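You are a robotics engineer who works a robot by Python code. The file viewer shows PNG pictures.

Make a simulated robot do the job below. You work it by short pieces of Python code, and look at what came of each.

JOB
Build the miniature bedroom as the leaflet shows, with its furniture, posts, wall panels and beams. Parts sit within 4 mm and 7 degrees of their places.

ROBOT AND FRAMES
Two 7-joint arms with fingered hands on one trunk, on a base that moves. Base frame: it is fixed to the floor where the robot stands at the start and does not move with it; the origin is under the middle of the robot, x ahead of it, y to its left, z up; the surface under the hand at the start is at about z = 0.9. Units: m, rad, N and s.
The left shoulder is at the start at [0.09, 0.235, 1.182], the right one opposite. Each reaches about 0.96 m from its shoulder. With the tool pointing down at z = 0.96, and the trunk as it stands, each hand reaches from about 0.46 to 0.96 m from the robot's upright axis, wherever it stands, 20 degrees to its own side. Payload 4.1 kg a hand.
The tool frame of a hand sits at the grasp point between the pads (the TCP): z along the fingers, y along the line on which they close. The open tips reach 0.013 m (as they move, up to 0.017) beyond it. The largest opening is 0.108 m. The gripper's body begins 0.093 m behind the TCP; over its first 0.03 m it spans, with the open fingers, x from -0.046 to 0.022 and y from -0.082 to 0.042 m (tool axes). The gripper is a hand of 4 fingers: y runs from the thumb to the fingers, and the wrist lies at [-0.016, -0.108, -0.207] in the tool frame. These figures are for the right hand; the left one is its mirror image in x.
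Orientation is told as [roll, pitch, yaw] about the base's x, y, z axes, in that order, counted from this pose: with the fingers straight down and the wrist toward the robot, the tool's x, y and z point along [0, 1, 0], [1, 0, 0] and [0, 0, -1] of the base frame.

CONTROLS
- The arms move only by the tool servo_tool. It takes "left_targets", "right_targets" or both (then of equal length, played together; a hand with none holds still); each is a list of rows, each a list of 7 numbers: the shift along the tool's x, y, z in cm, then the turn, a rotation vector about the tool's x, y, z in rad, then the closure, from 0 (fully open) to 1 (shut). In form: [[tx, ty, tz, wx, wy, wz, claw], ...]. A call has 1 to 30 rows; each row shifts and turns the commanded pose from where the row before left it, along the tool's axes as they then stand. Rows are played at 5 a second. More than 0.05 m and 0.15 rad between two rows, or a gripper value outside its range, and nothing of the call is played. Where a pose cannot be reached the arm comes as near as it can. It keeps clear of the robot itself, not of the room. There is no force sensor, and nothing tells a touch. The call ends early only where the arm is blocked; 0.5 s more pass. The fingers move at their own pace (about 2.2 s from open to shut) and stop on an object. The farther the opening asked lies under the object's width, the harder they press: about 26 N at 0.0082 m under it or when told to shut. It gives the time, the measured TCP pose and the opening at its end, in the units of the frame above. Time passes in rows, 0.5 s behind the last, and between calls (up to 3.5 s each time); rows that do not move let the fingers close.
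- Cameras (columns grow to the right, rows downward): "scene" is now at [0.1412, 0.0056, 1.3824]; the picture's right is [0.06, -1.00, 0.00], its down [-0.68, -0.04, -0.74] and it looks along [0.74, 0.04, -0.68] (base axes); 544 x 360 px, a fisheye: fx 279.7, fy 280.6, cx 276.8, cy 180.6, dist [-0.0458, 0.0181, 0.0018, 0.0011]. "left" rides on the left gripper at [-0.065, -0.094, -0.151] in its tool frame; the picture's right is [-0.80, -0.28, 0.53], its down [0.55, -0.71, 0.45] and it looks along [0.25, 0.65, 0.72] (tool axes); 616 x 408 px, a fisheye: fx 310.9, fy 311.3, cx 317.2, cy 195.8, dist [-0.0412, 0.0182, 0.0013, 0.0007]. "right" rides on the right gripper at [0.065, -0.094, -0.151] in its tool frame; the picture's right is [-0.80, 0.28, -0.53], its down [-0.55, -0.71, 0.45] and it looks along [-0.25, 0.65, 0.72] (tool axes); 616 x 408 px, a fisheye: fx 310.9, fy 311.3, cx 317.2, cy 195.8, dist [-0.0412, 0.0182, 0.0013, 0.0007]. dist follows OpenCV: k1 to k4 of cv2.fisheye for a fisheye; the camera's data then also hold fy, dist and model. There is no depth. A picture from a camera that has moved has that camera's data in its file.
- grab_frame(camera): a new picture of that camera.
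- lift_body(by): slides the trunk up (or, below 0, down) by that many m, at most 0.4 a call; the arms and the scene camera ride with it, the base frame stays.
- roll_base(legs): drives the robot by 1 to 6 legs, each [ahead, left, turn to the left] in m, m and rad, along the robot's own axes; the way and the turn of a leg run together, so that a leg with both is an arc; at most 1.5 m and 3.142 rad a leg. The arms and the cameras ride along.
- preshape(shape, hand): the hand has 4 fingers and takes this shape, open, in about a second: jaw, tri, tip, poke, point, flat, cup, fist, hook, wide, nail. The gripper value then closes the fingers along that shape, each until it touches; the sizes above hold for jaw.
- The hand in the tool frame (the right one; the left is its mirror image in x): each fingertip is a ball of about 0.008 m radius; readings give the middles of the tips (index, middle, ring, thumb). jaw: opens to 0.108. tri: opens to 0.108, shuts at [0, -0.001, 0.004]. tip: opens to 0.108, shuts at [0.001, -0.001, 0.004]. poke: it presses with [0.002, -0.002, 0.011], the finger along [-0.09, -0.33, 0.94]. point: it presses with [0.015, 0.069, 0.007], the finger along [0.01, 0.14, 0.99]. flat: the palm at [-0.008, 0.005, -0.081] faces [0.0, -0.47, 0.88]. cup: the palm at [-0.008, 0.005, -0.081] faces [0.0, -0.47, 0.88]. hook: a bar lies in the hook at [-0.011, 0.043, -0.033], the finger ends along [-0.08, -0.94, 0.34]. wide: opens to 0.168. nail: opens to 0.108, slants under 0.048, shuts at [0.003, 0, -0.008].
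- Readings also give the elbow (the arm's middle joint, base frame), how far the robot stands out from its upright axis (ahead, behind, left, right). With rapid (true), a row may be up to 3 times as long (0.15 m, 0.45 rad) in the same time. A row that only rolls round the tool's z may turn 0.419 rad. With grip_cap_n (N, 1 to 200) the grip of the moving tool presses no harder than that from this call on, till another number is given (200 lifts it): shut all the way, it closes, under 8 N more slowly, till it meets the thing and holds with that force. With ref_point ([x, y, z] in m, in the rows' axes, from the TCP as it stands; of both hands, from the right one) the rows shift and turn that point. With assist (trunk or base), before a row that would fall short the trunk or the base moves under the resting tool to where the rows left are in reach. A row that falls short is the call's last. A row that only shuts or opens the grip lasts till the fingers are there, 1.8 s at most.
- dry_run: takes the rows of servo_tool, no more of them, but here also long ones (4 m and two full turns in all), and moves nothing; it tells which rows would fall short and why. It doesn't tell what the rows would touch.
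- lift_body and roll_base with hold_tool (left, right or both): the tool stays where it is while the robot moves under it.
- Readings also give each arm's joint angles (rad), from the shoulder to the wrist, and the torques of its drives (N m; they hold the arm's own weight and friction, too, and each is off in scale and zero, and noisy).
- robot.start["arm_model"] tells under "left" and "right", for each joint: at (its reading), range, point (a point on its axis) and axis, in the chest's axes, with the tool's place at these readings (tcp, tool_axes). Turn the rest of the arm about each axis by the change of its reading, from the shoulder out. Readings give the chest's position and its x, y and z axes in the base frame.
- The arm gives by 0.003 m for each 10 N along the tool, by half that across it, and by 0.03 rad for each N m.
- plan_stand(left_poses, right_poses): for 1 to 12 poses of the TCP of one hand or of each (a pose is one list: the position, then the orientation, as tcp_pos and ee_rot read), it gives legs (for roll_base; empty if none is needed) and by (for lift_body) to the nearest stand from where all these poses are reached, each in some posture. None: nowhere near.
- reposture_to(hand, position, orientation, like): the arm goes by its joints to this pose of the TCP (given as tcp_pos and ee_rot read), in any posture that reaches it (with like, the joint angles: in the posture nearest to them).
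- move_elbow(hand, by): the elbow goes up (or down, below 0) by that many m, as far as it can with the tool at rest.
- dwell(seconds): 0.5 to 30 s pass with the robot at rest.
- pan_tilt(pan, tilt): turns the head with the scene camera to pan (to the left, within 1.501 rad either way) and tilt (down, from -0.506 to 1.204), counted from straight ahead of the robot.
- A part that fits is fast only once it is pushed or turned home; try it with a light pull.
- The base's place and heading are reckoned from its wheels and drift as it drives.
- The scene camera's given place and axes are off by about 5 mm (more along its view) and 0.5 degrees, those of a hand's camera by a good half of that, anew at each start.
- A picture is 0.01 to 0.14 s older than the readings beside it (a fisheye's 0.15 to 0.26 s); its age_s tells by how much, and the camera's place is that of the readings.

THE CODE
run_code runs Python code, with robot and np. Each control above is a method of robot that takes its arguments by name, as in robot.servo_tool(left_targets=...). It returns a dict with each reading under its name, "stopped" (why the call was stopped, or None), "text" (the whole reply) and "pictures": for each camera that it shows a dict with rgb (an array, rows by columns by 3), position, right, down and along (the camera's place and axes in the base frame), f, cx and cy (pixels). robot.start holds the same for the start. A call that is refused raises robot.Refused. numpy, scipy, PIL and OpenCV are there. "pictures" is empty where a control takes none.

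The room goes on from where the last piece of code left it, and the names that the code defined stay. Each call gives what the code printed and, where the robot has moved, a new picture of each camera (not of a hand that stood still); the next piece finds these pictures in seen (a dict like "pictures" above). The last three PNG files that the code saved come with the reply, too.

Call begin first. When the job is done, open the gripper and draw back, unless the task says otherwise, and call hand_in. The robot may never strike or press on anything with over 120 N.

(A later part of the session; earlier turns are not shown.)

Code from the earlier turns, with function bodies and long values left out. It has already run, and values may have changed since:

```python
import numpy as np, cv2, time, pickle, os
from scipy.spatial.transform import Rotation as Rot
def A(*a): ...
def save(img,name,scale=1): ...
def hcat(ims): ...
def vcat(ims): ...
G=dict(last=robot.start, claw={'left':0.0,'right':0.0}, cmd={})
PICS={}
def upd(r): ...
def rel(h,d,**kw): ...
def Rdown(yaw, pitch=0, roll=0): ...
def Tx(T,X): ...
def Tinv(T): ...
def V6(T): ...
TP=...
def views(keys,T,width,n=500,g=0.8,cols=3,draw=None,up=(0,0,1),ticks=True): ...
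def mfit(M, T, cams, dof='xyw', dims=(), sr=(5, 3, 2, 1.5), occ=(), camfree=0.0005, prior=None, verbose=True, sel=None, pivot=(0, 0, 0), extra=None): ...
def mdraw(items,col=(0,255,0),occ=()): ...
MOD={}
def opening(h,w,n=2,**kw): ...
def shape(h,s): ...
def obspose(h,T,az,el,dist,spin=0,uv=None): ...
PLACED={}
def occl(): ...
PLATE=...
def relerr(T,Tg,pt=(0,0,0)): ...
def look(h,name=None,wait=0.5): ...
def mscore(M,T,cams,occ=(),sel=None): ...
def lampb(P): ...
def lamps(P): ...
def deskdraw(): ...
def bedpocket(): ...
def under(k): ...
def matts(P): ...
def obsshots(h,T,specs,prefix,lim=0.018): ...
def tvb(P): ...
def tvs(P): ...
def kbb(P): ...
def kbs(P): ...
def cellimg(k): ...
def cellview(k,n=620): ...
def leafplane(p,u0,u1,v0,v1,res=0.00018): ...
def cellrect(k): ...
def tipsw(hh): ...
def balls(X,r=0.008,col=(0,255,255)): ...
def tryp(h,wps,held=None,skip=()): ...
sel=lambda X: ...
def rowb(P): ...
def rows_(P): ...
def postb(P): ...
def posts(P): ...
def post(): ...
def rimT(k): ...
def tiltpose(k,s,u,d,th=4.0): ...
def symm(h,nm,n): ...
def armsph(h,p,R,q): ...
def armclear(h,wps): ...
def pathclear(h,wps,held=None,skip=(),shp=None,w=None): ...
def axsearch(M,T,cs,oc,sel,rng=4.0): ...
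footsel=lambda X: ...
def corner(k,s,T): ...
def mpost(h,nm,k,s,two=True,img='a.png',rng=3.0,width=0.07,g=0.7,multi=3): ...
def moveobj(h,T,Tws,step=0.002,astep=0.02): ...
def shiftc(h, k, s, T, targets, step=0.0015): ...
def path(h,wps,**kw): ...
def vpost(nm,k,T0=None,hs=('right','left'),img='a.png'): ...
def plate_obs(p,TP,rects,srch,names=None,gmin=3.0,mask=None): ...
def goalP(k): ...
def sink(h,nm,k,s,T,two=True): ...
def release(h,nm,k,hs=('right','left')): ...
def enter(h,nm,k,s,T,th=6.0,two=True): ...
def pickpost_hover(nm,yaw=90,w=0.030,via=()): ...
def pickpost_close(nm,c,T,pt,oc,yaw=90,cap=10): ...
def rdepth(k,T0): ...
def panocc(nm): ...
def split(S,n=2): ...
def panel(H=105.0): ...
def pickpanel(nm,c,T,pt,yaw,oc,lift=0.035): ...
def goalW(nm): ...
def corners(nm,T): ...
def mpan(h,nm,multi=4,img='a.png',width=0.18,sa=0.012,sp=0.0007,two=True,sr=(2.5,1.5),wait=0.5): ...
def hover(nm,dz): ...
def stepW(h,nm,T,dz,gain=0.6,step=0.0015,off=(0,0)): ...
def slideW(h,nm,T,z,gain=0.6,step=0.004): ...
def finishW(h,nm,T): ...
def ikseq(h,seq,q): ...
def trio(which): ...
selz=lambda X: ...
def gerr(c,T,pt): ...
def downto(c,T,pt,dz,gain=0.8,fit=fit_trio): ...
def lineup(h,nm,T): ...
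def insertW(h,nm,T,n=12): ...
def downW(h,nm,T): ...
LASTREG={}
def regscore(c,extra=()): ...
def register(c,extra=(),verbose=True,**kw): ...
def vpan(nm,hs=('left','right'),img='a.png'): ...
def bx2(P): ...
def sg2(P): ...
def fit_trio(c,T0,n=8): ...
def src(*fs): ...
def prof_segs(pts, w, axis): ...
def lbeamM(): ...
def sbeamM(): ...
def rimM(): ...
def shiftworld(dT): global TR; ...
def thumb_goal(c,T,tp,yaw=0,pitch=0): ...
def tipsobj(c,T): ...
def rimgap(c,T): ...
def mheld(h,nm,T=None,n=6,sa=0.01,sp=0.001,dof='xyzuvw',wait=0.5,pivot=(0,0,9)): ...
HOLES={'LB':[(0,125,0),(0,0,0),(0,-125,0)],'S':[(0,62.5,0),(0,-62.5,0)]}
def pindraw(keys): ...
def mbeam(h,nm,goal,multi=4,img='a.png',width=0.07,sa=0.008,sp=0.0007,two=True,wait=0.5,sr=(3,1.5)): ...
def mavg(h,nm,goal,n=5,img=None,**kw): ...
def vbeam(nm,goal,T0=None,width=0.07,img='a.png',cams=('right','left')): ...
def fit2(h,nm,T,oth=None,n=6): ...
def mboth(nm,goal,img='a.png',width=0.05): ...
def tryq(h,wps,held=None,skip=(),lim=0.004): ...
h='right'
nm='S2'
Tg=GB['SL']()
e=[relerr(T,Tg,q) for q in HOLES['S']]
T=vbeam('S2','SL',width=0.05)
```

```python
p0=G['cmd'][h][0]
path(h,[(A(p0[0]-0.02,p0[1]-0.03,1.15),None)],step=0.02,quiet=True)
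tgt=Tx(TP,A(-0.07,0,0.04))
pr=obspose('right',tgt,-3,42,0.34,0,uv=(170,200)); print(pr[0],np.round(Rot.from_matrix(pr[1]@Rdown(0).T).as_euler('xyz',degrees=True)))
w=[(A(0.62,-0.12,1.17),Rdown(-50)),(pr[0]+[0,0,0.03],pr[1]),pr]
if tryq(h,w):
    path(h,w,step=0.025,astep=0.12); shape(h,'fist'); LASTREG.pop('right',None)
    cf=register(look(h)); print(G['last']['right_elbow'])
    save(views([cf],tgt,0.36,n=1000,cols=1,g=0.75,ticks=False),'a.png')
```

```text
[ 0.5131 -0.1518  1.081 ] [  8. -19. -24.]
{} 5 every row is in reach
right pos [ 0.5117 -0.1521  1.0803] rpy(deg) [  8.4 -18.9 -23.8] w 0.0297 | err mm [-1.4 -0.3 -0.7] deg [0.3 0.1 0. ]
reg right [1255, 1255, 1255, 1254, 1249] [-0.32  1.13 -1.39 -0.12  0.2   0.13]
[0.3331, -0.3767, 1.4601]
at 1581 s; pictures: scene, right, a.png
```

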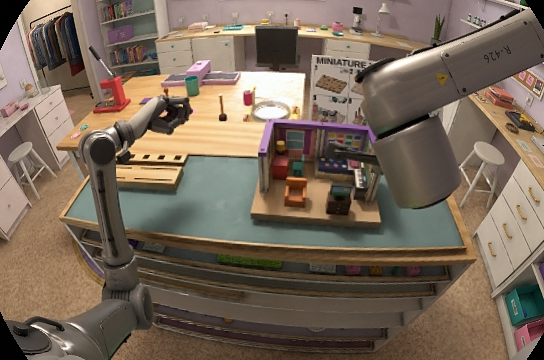

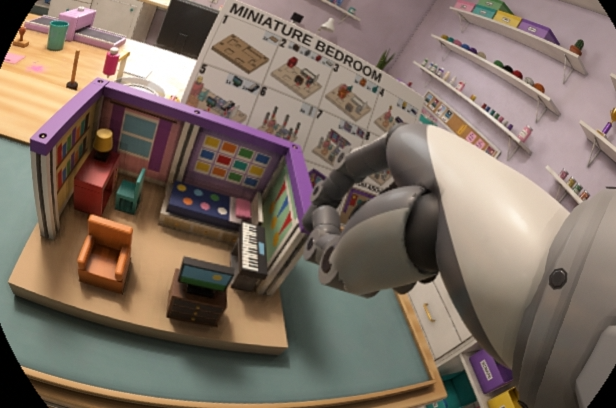

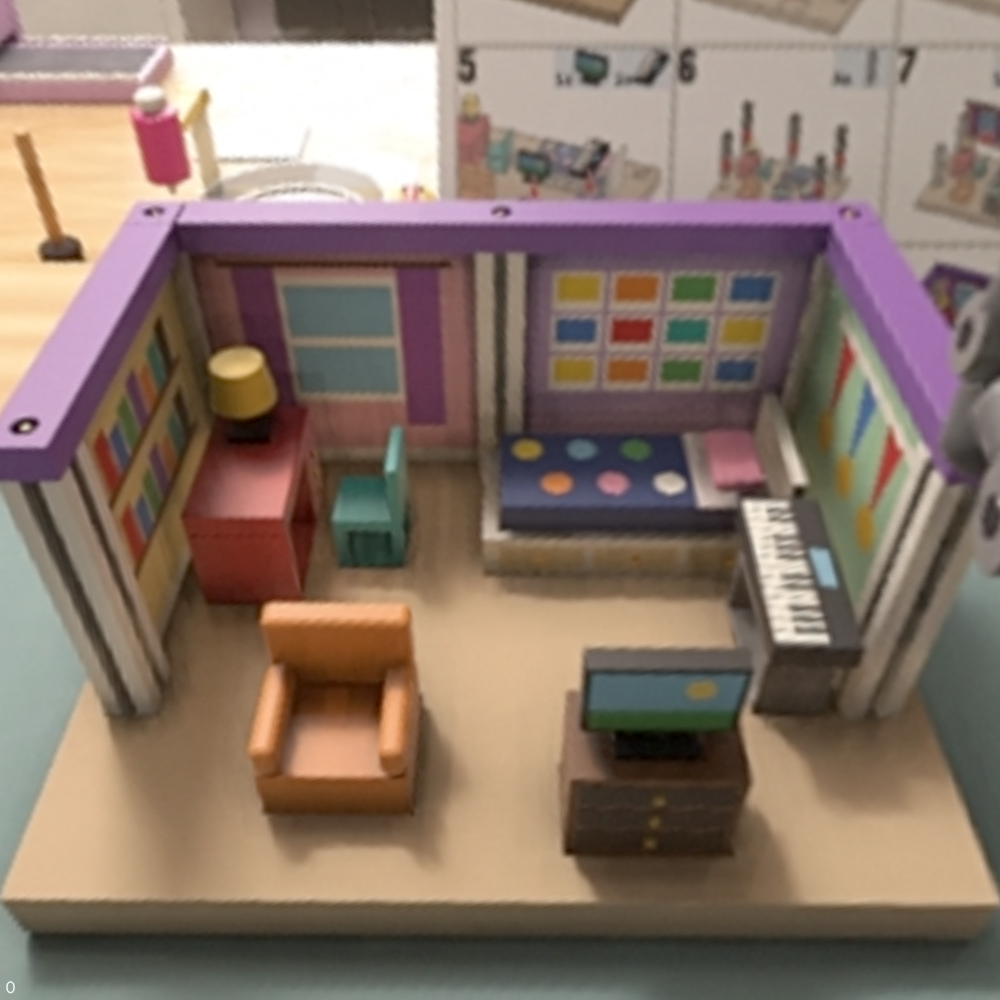

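```python
pr2=obspose('right',tgt,-3,75,0.30,0,uv=(170,200)); print(pr2[0],np.round(Rot.from_matrix(pr2[1]@Rdown(0).T).as_euler('xyz',degrees=True)))
w=[(G['cmd'][h][0]+[0,0,0.04],None),pr2]
if tryq(h,w):
    path(h,w,step=0.025,astep=0.12); LASTREG.pop('right',None); ct=register(look(h)); cl=register(look('left',wait=0))
    cs=[cf,ct,cl]
    for k in PLACED:
        oc=[(MOD[j],PLACED[j]) for j in PLACED if j!=k]+[(PLATE,TP)]
        try:
            Tk=mfit(MOD[k],PLACED[k],cs,'xyzuvw',sr=(2.5,1.5),occ=oc,camfree=0.0002,prior=[0.002]*3+[0.03]*3,verbose=False)
            print('%-8s'%k,np.round(relerr(Tk,PLACED[k]),1),int(mscore(MOD[k],Tk,cs,oc)))
        except Exception as e: print(k,e)
    a=views([ct],tgt,0.36,n=700,cols=1,g=0.75,ticks=False,up=(1,0,0))
    b=leafplane(PICS['cell12'],cellrect(12)[0]-0.02,cellrect(12)[1],cellrect(12)[2]-0.012,cellrect(12)[3]-0.012)
    save(hcat([a,b]),'a.png')
```

```text
[ 0.6043 -0.1566  1.0991] [ -3.  12. -23.]
{} 3 every row is in reach
right pos [ 0.6015 -0.1585  1.0992] rpy(deg) [ -2.7  12.1 -22.9] w 0.0000 | err mm [-2.8 -1.9  0.1] deg [ 0.6 -0.  -0. ]
reg right [1218, 1217, 1215, 1213, 1211] [-1.28  1.39  0.07 -0.06  0.32  0.17]
reg left [691, 687] [ 0.78 -2.38  0.38 -0.03 -0.08  0.39]
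desk     [-0.2 -0.6 -0.8 -1.3  0.9  1.1] 209
bed      [ 0.2  0.  -0.4 -0.2  0.1 -0.4] 304
dresser  [ 0.3  0.5 -0.1  0.5  0.1  0. ] 185
stand    [-0.6  1.   0.   0.1  0.2 -0.5] 52
chair    [ 0.2 -0.6  0.3 -0.4  0.  -0. ] 125
arm      [ 0.2 -0.1 -0.5  0.1  0.1  0.5] 151
lamp     [ 0.3  0.1 -0.8  0.3 -0.2 -0. ] 64
matt     [-0.   0.1 -0.2 -0.1  0.7 -0.5] 285
tv       [ 1.6 -0.1  0.1 -1.5 -1.4 -0.6] 165
kb       [-0.  -0.7  0.3 -1.   0.8 -0.1] 296
p0       [-0.5  0.1  0.3  0.1  0.3 -0.8] 894
p1       [ 0.  -0.3  1.1  0.  -0.1 -1.7] 282
p2       [ 0.7  0.5  0.   0.2 -0.3 -0.2] 457
p4       [-0.9 -0.3  0.1  0.1 -0.  -0.7] 92
p3       [-0.6  0.3  0.8  0.2  0.3 -1.2] 487
pink     [-0.6 -0.   2.1  0.4  0.1  0. ] 55
purp     [ 0.  0.  0. -0.  0.  0.] 49
green    [ 0.6 -0.9 -0.1  0.   0.1  0.5] 88
yel      [-0.5 -0.  -0.4 -0.  -0.  -0.3] 64
LB       [ 0.  -0.4  0.2  0.  -0.4 -0. ] 798
S1       [-0.1 -0.3  0.  -0.   0.4  0.3] 337
S2       [ 0.3  0.3 -0.1  0.1 -0.   0. ] 595
at 1584 s; pictures: scene, right, a.png
```

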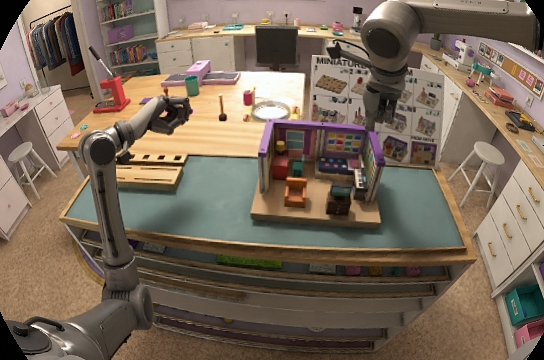

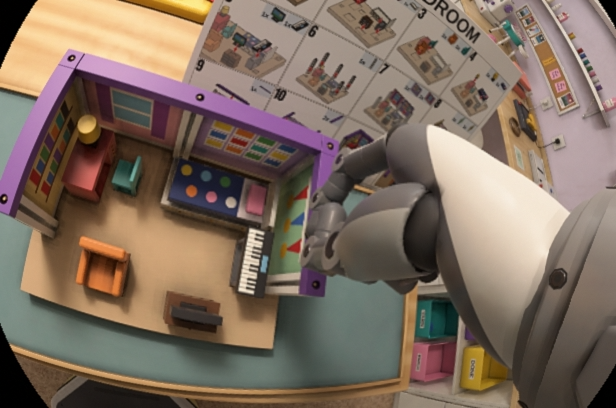

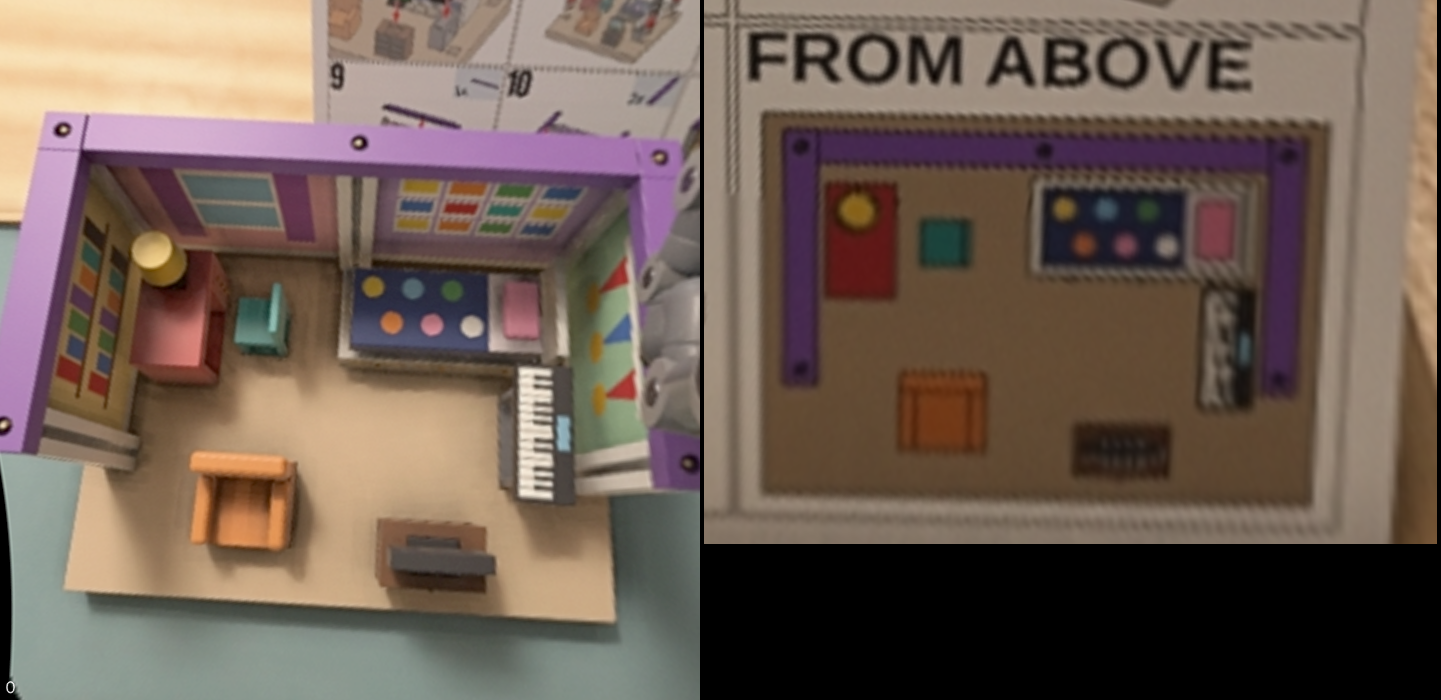

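```python
ims=[]
for k,z in (('tv',0.012),('kb',0.0),('lamp',0.015)):
    ims.append(views([cf,ct],Tx(PLACED[k],A(0,0,z)),0.09,n=420,cols=2,g=0.7,ticks=False,draw=mdraw([(MOD[k],PLACED[k])],occ=occl())))
save(vcat(ims),'a.png')
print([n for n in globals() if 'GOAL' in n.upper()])
for k in ('tv','kb','lamp','matt'): print(k,np.round(V6(Tinv(TP)@PLACED[k])*([1000]*3+[57.3]*3),1))
for k in ('dresser','stand','desk','bed'): print(k,np.round(V6(Tinv(TP)@PLACED[k])*([1000]*3+[57.3]*3),1))
w=[(G['cmd'][h][0]+[0,0,0.06],None),(A(0.55,-0.38,1.16),Rdown(-15,-10))]
if tryq(h,w): path(h,w,step=0.025,astep=0.1); shape('right','jaw')
wl=[(G['cmd']['left'][0]+[-0.01,0.05,0.06],None),(A(0.65,0.34,1.14),None)]
print(tryp('left',wl))
```

```text
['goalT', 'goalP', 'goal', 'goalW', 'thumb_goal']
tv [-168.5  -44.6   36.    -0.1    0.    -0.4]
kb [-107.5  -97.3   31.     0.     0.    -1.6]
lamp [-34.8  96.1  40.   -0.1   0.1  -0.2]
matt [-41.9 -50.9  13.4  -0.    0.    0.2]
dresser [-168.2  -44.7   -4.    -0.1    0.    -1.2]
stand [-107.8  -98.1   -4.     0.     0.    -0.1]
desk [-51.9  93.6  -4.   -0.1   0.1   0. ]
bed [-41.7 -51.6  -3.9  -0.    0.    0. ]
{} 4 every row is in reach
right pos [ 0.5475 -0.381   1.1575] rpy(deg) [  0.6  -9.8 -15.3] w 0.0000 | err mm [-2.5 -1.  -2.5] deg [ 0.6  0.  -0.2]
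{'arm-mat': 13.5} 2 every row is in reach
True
at 1589 s; pictures: scene, right, a.png
```

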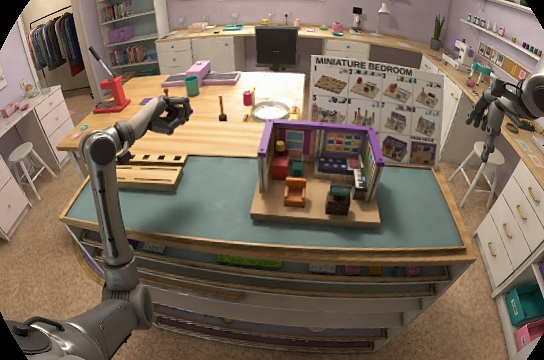

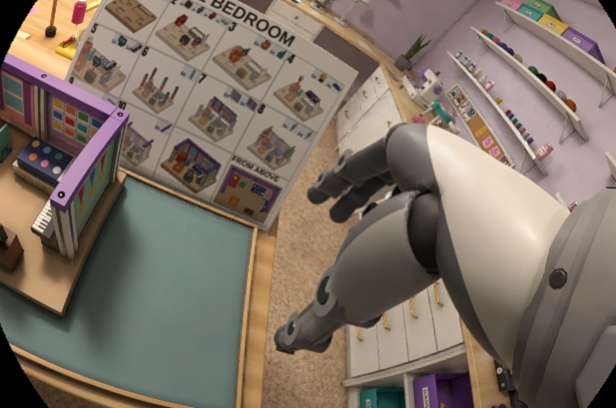

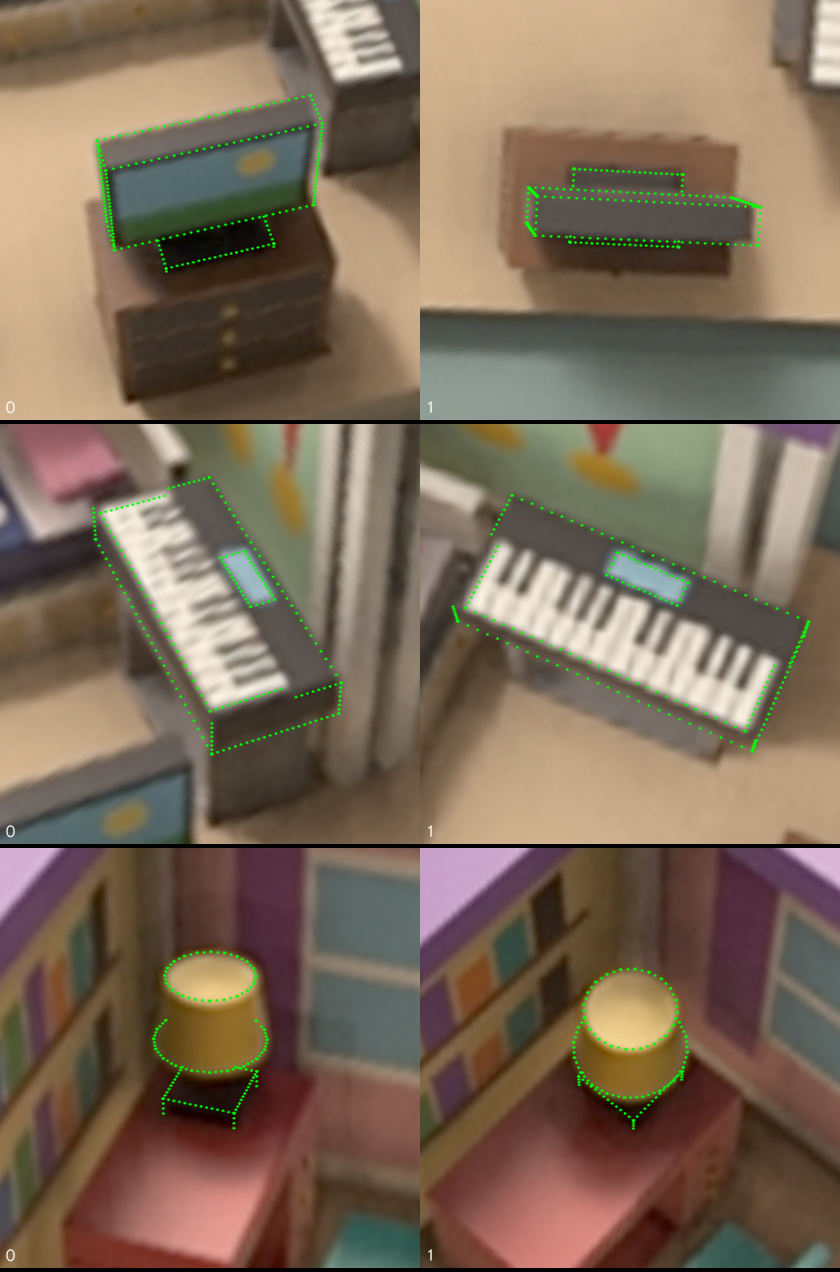

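```python
path('left',wl,step=0.02); shape('left','jaw'); upd(robot.dwell(seconds=3))
print(G['last']['left_gripper_width'],G['last']['right_gripper_width'],G['last']['left_elbow'])
r=robot.grab_frame(camera='scene'); save(r['pictures']['scene']['rgb'][90:270,220:480],'a.png',scale=4)
```

```text
left pos [0.6542 0.3418 1.1404] rpy(deg) [-20.6 -47.6 -21.9] w 0.0000 | err mm [4.2 1.8 0.4] deg [0.2 0.1 0.2]
0.1052 0.1042 [0.3066, 0.4109, 0.9137]
at 1595 s; pictures: scene, left, a.png
```

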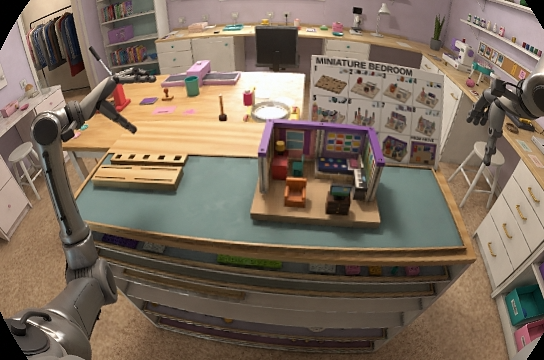

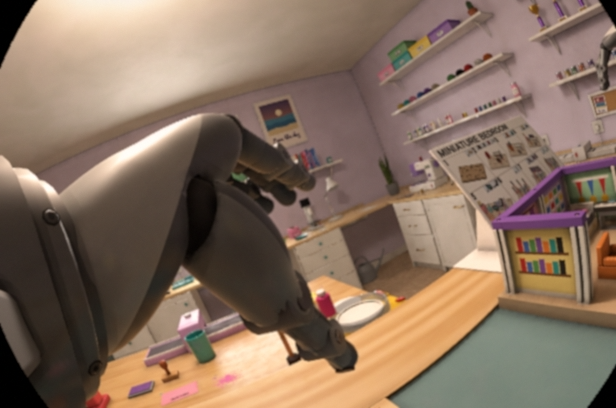

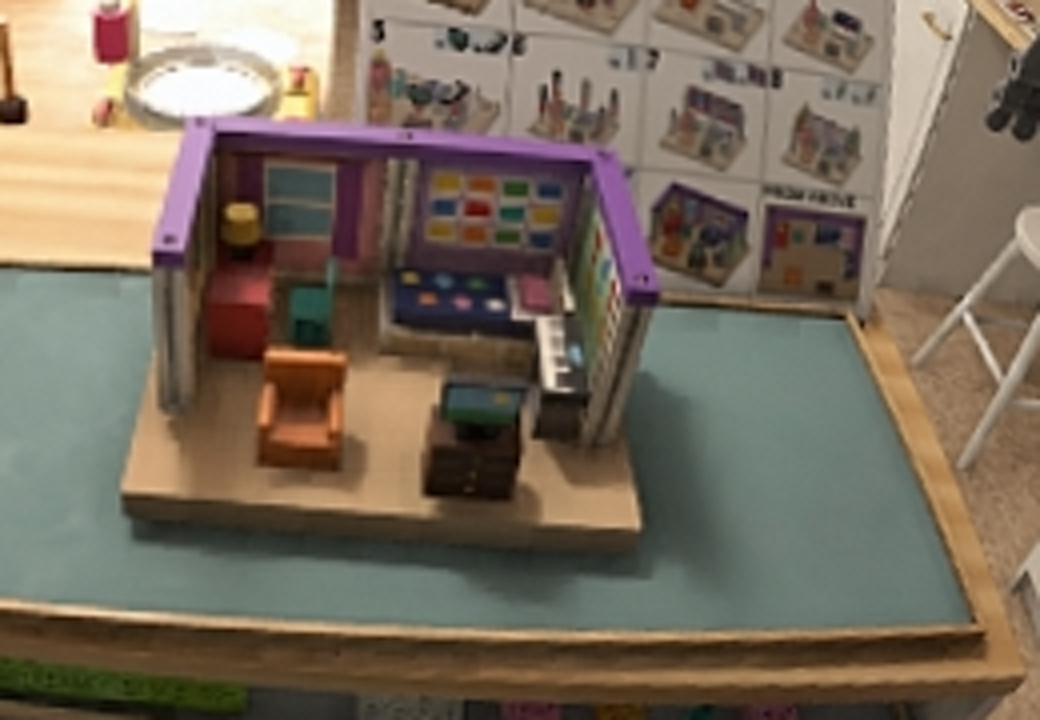

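Request:
hand_in()

```text
Handed in.
```

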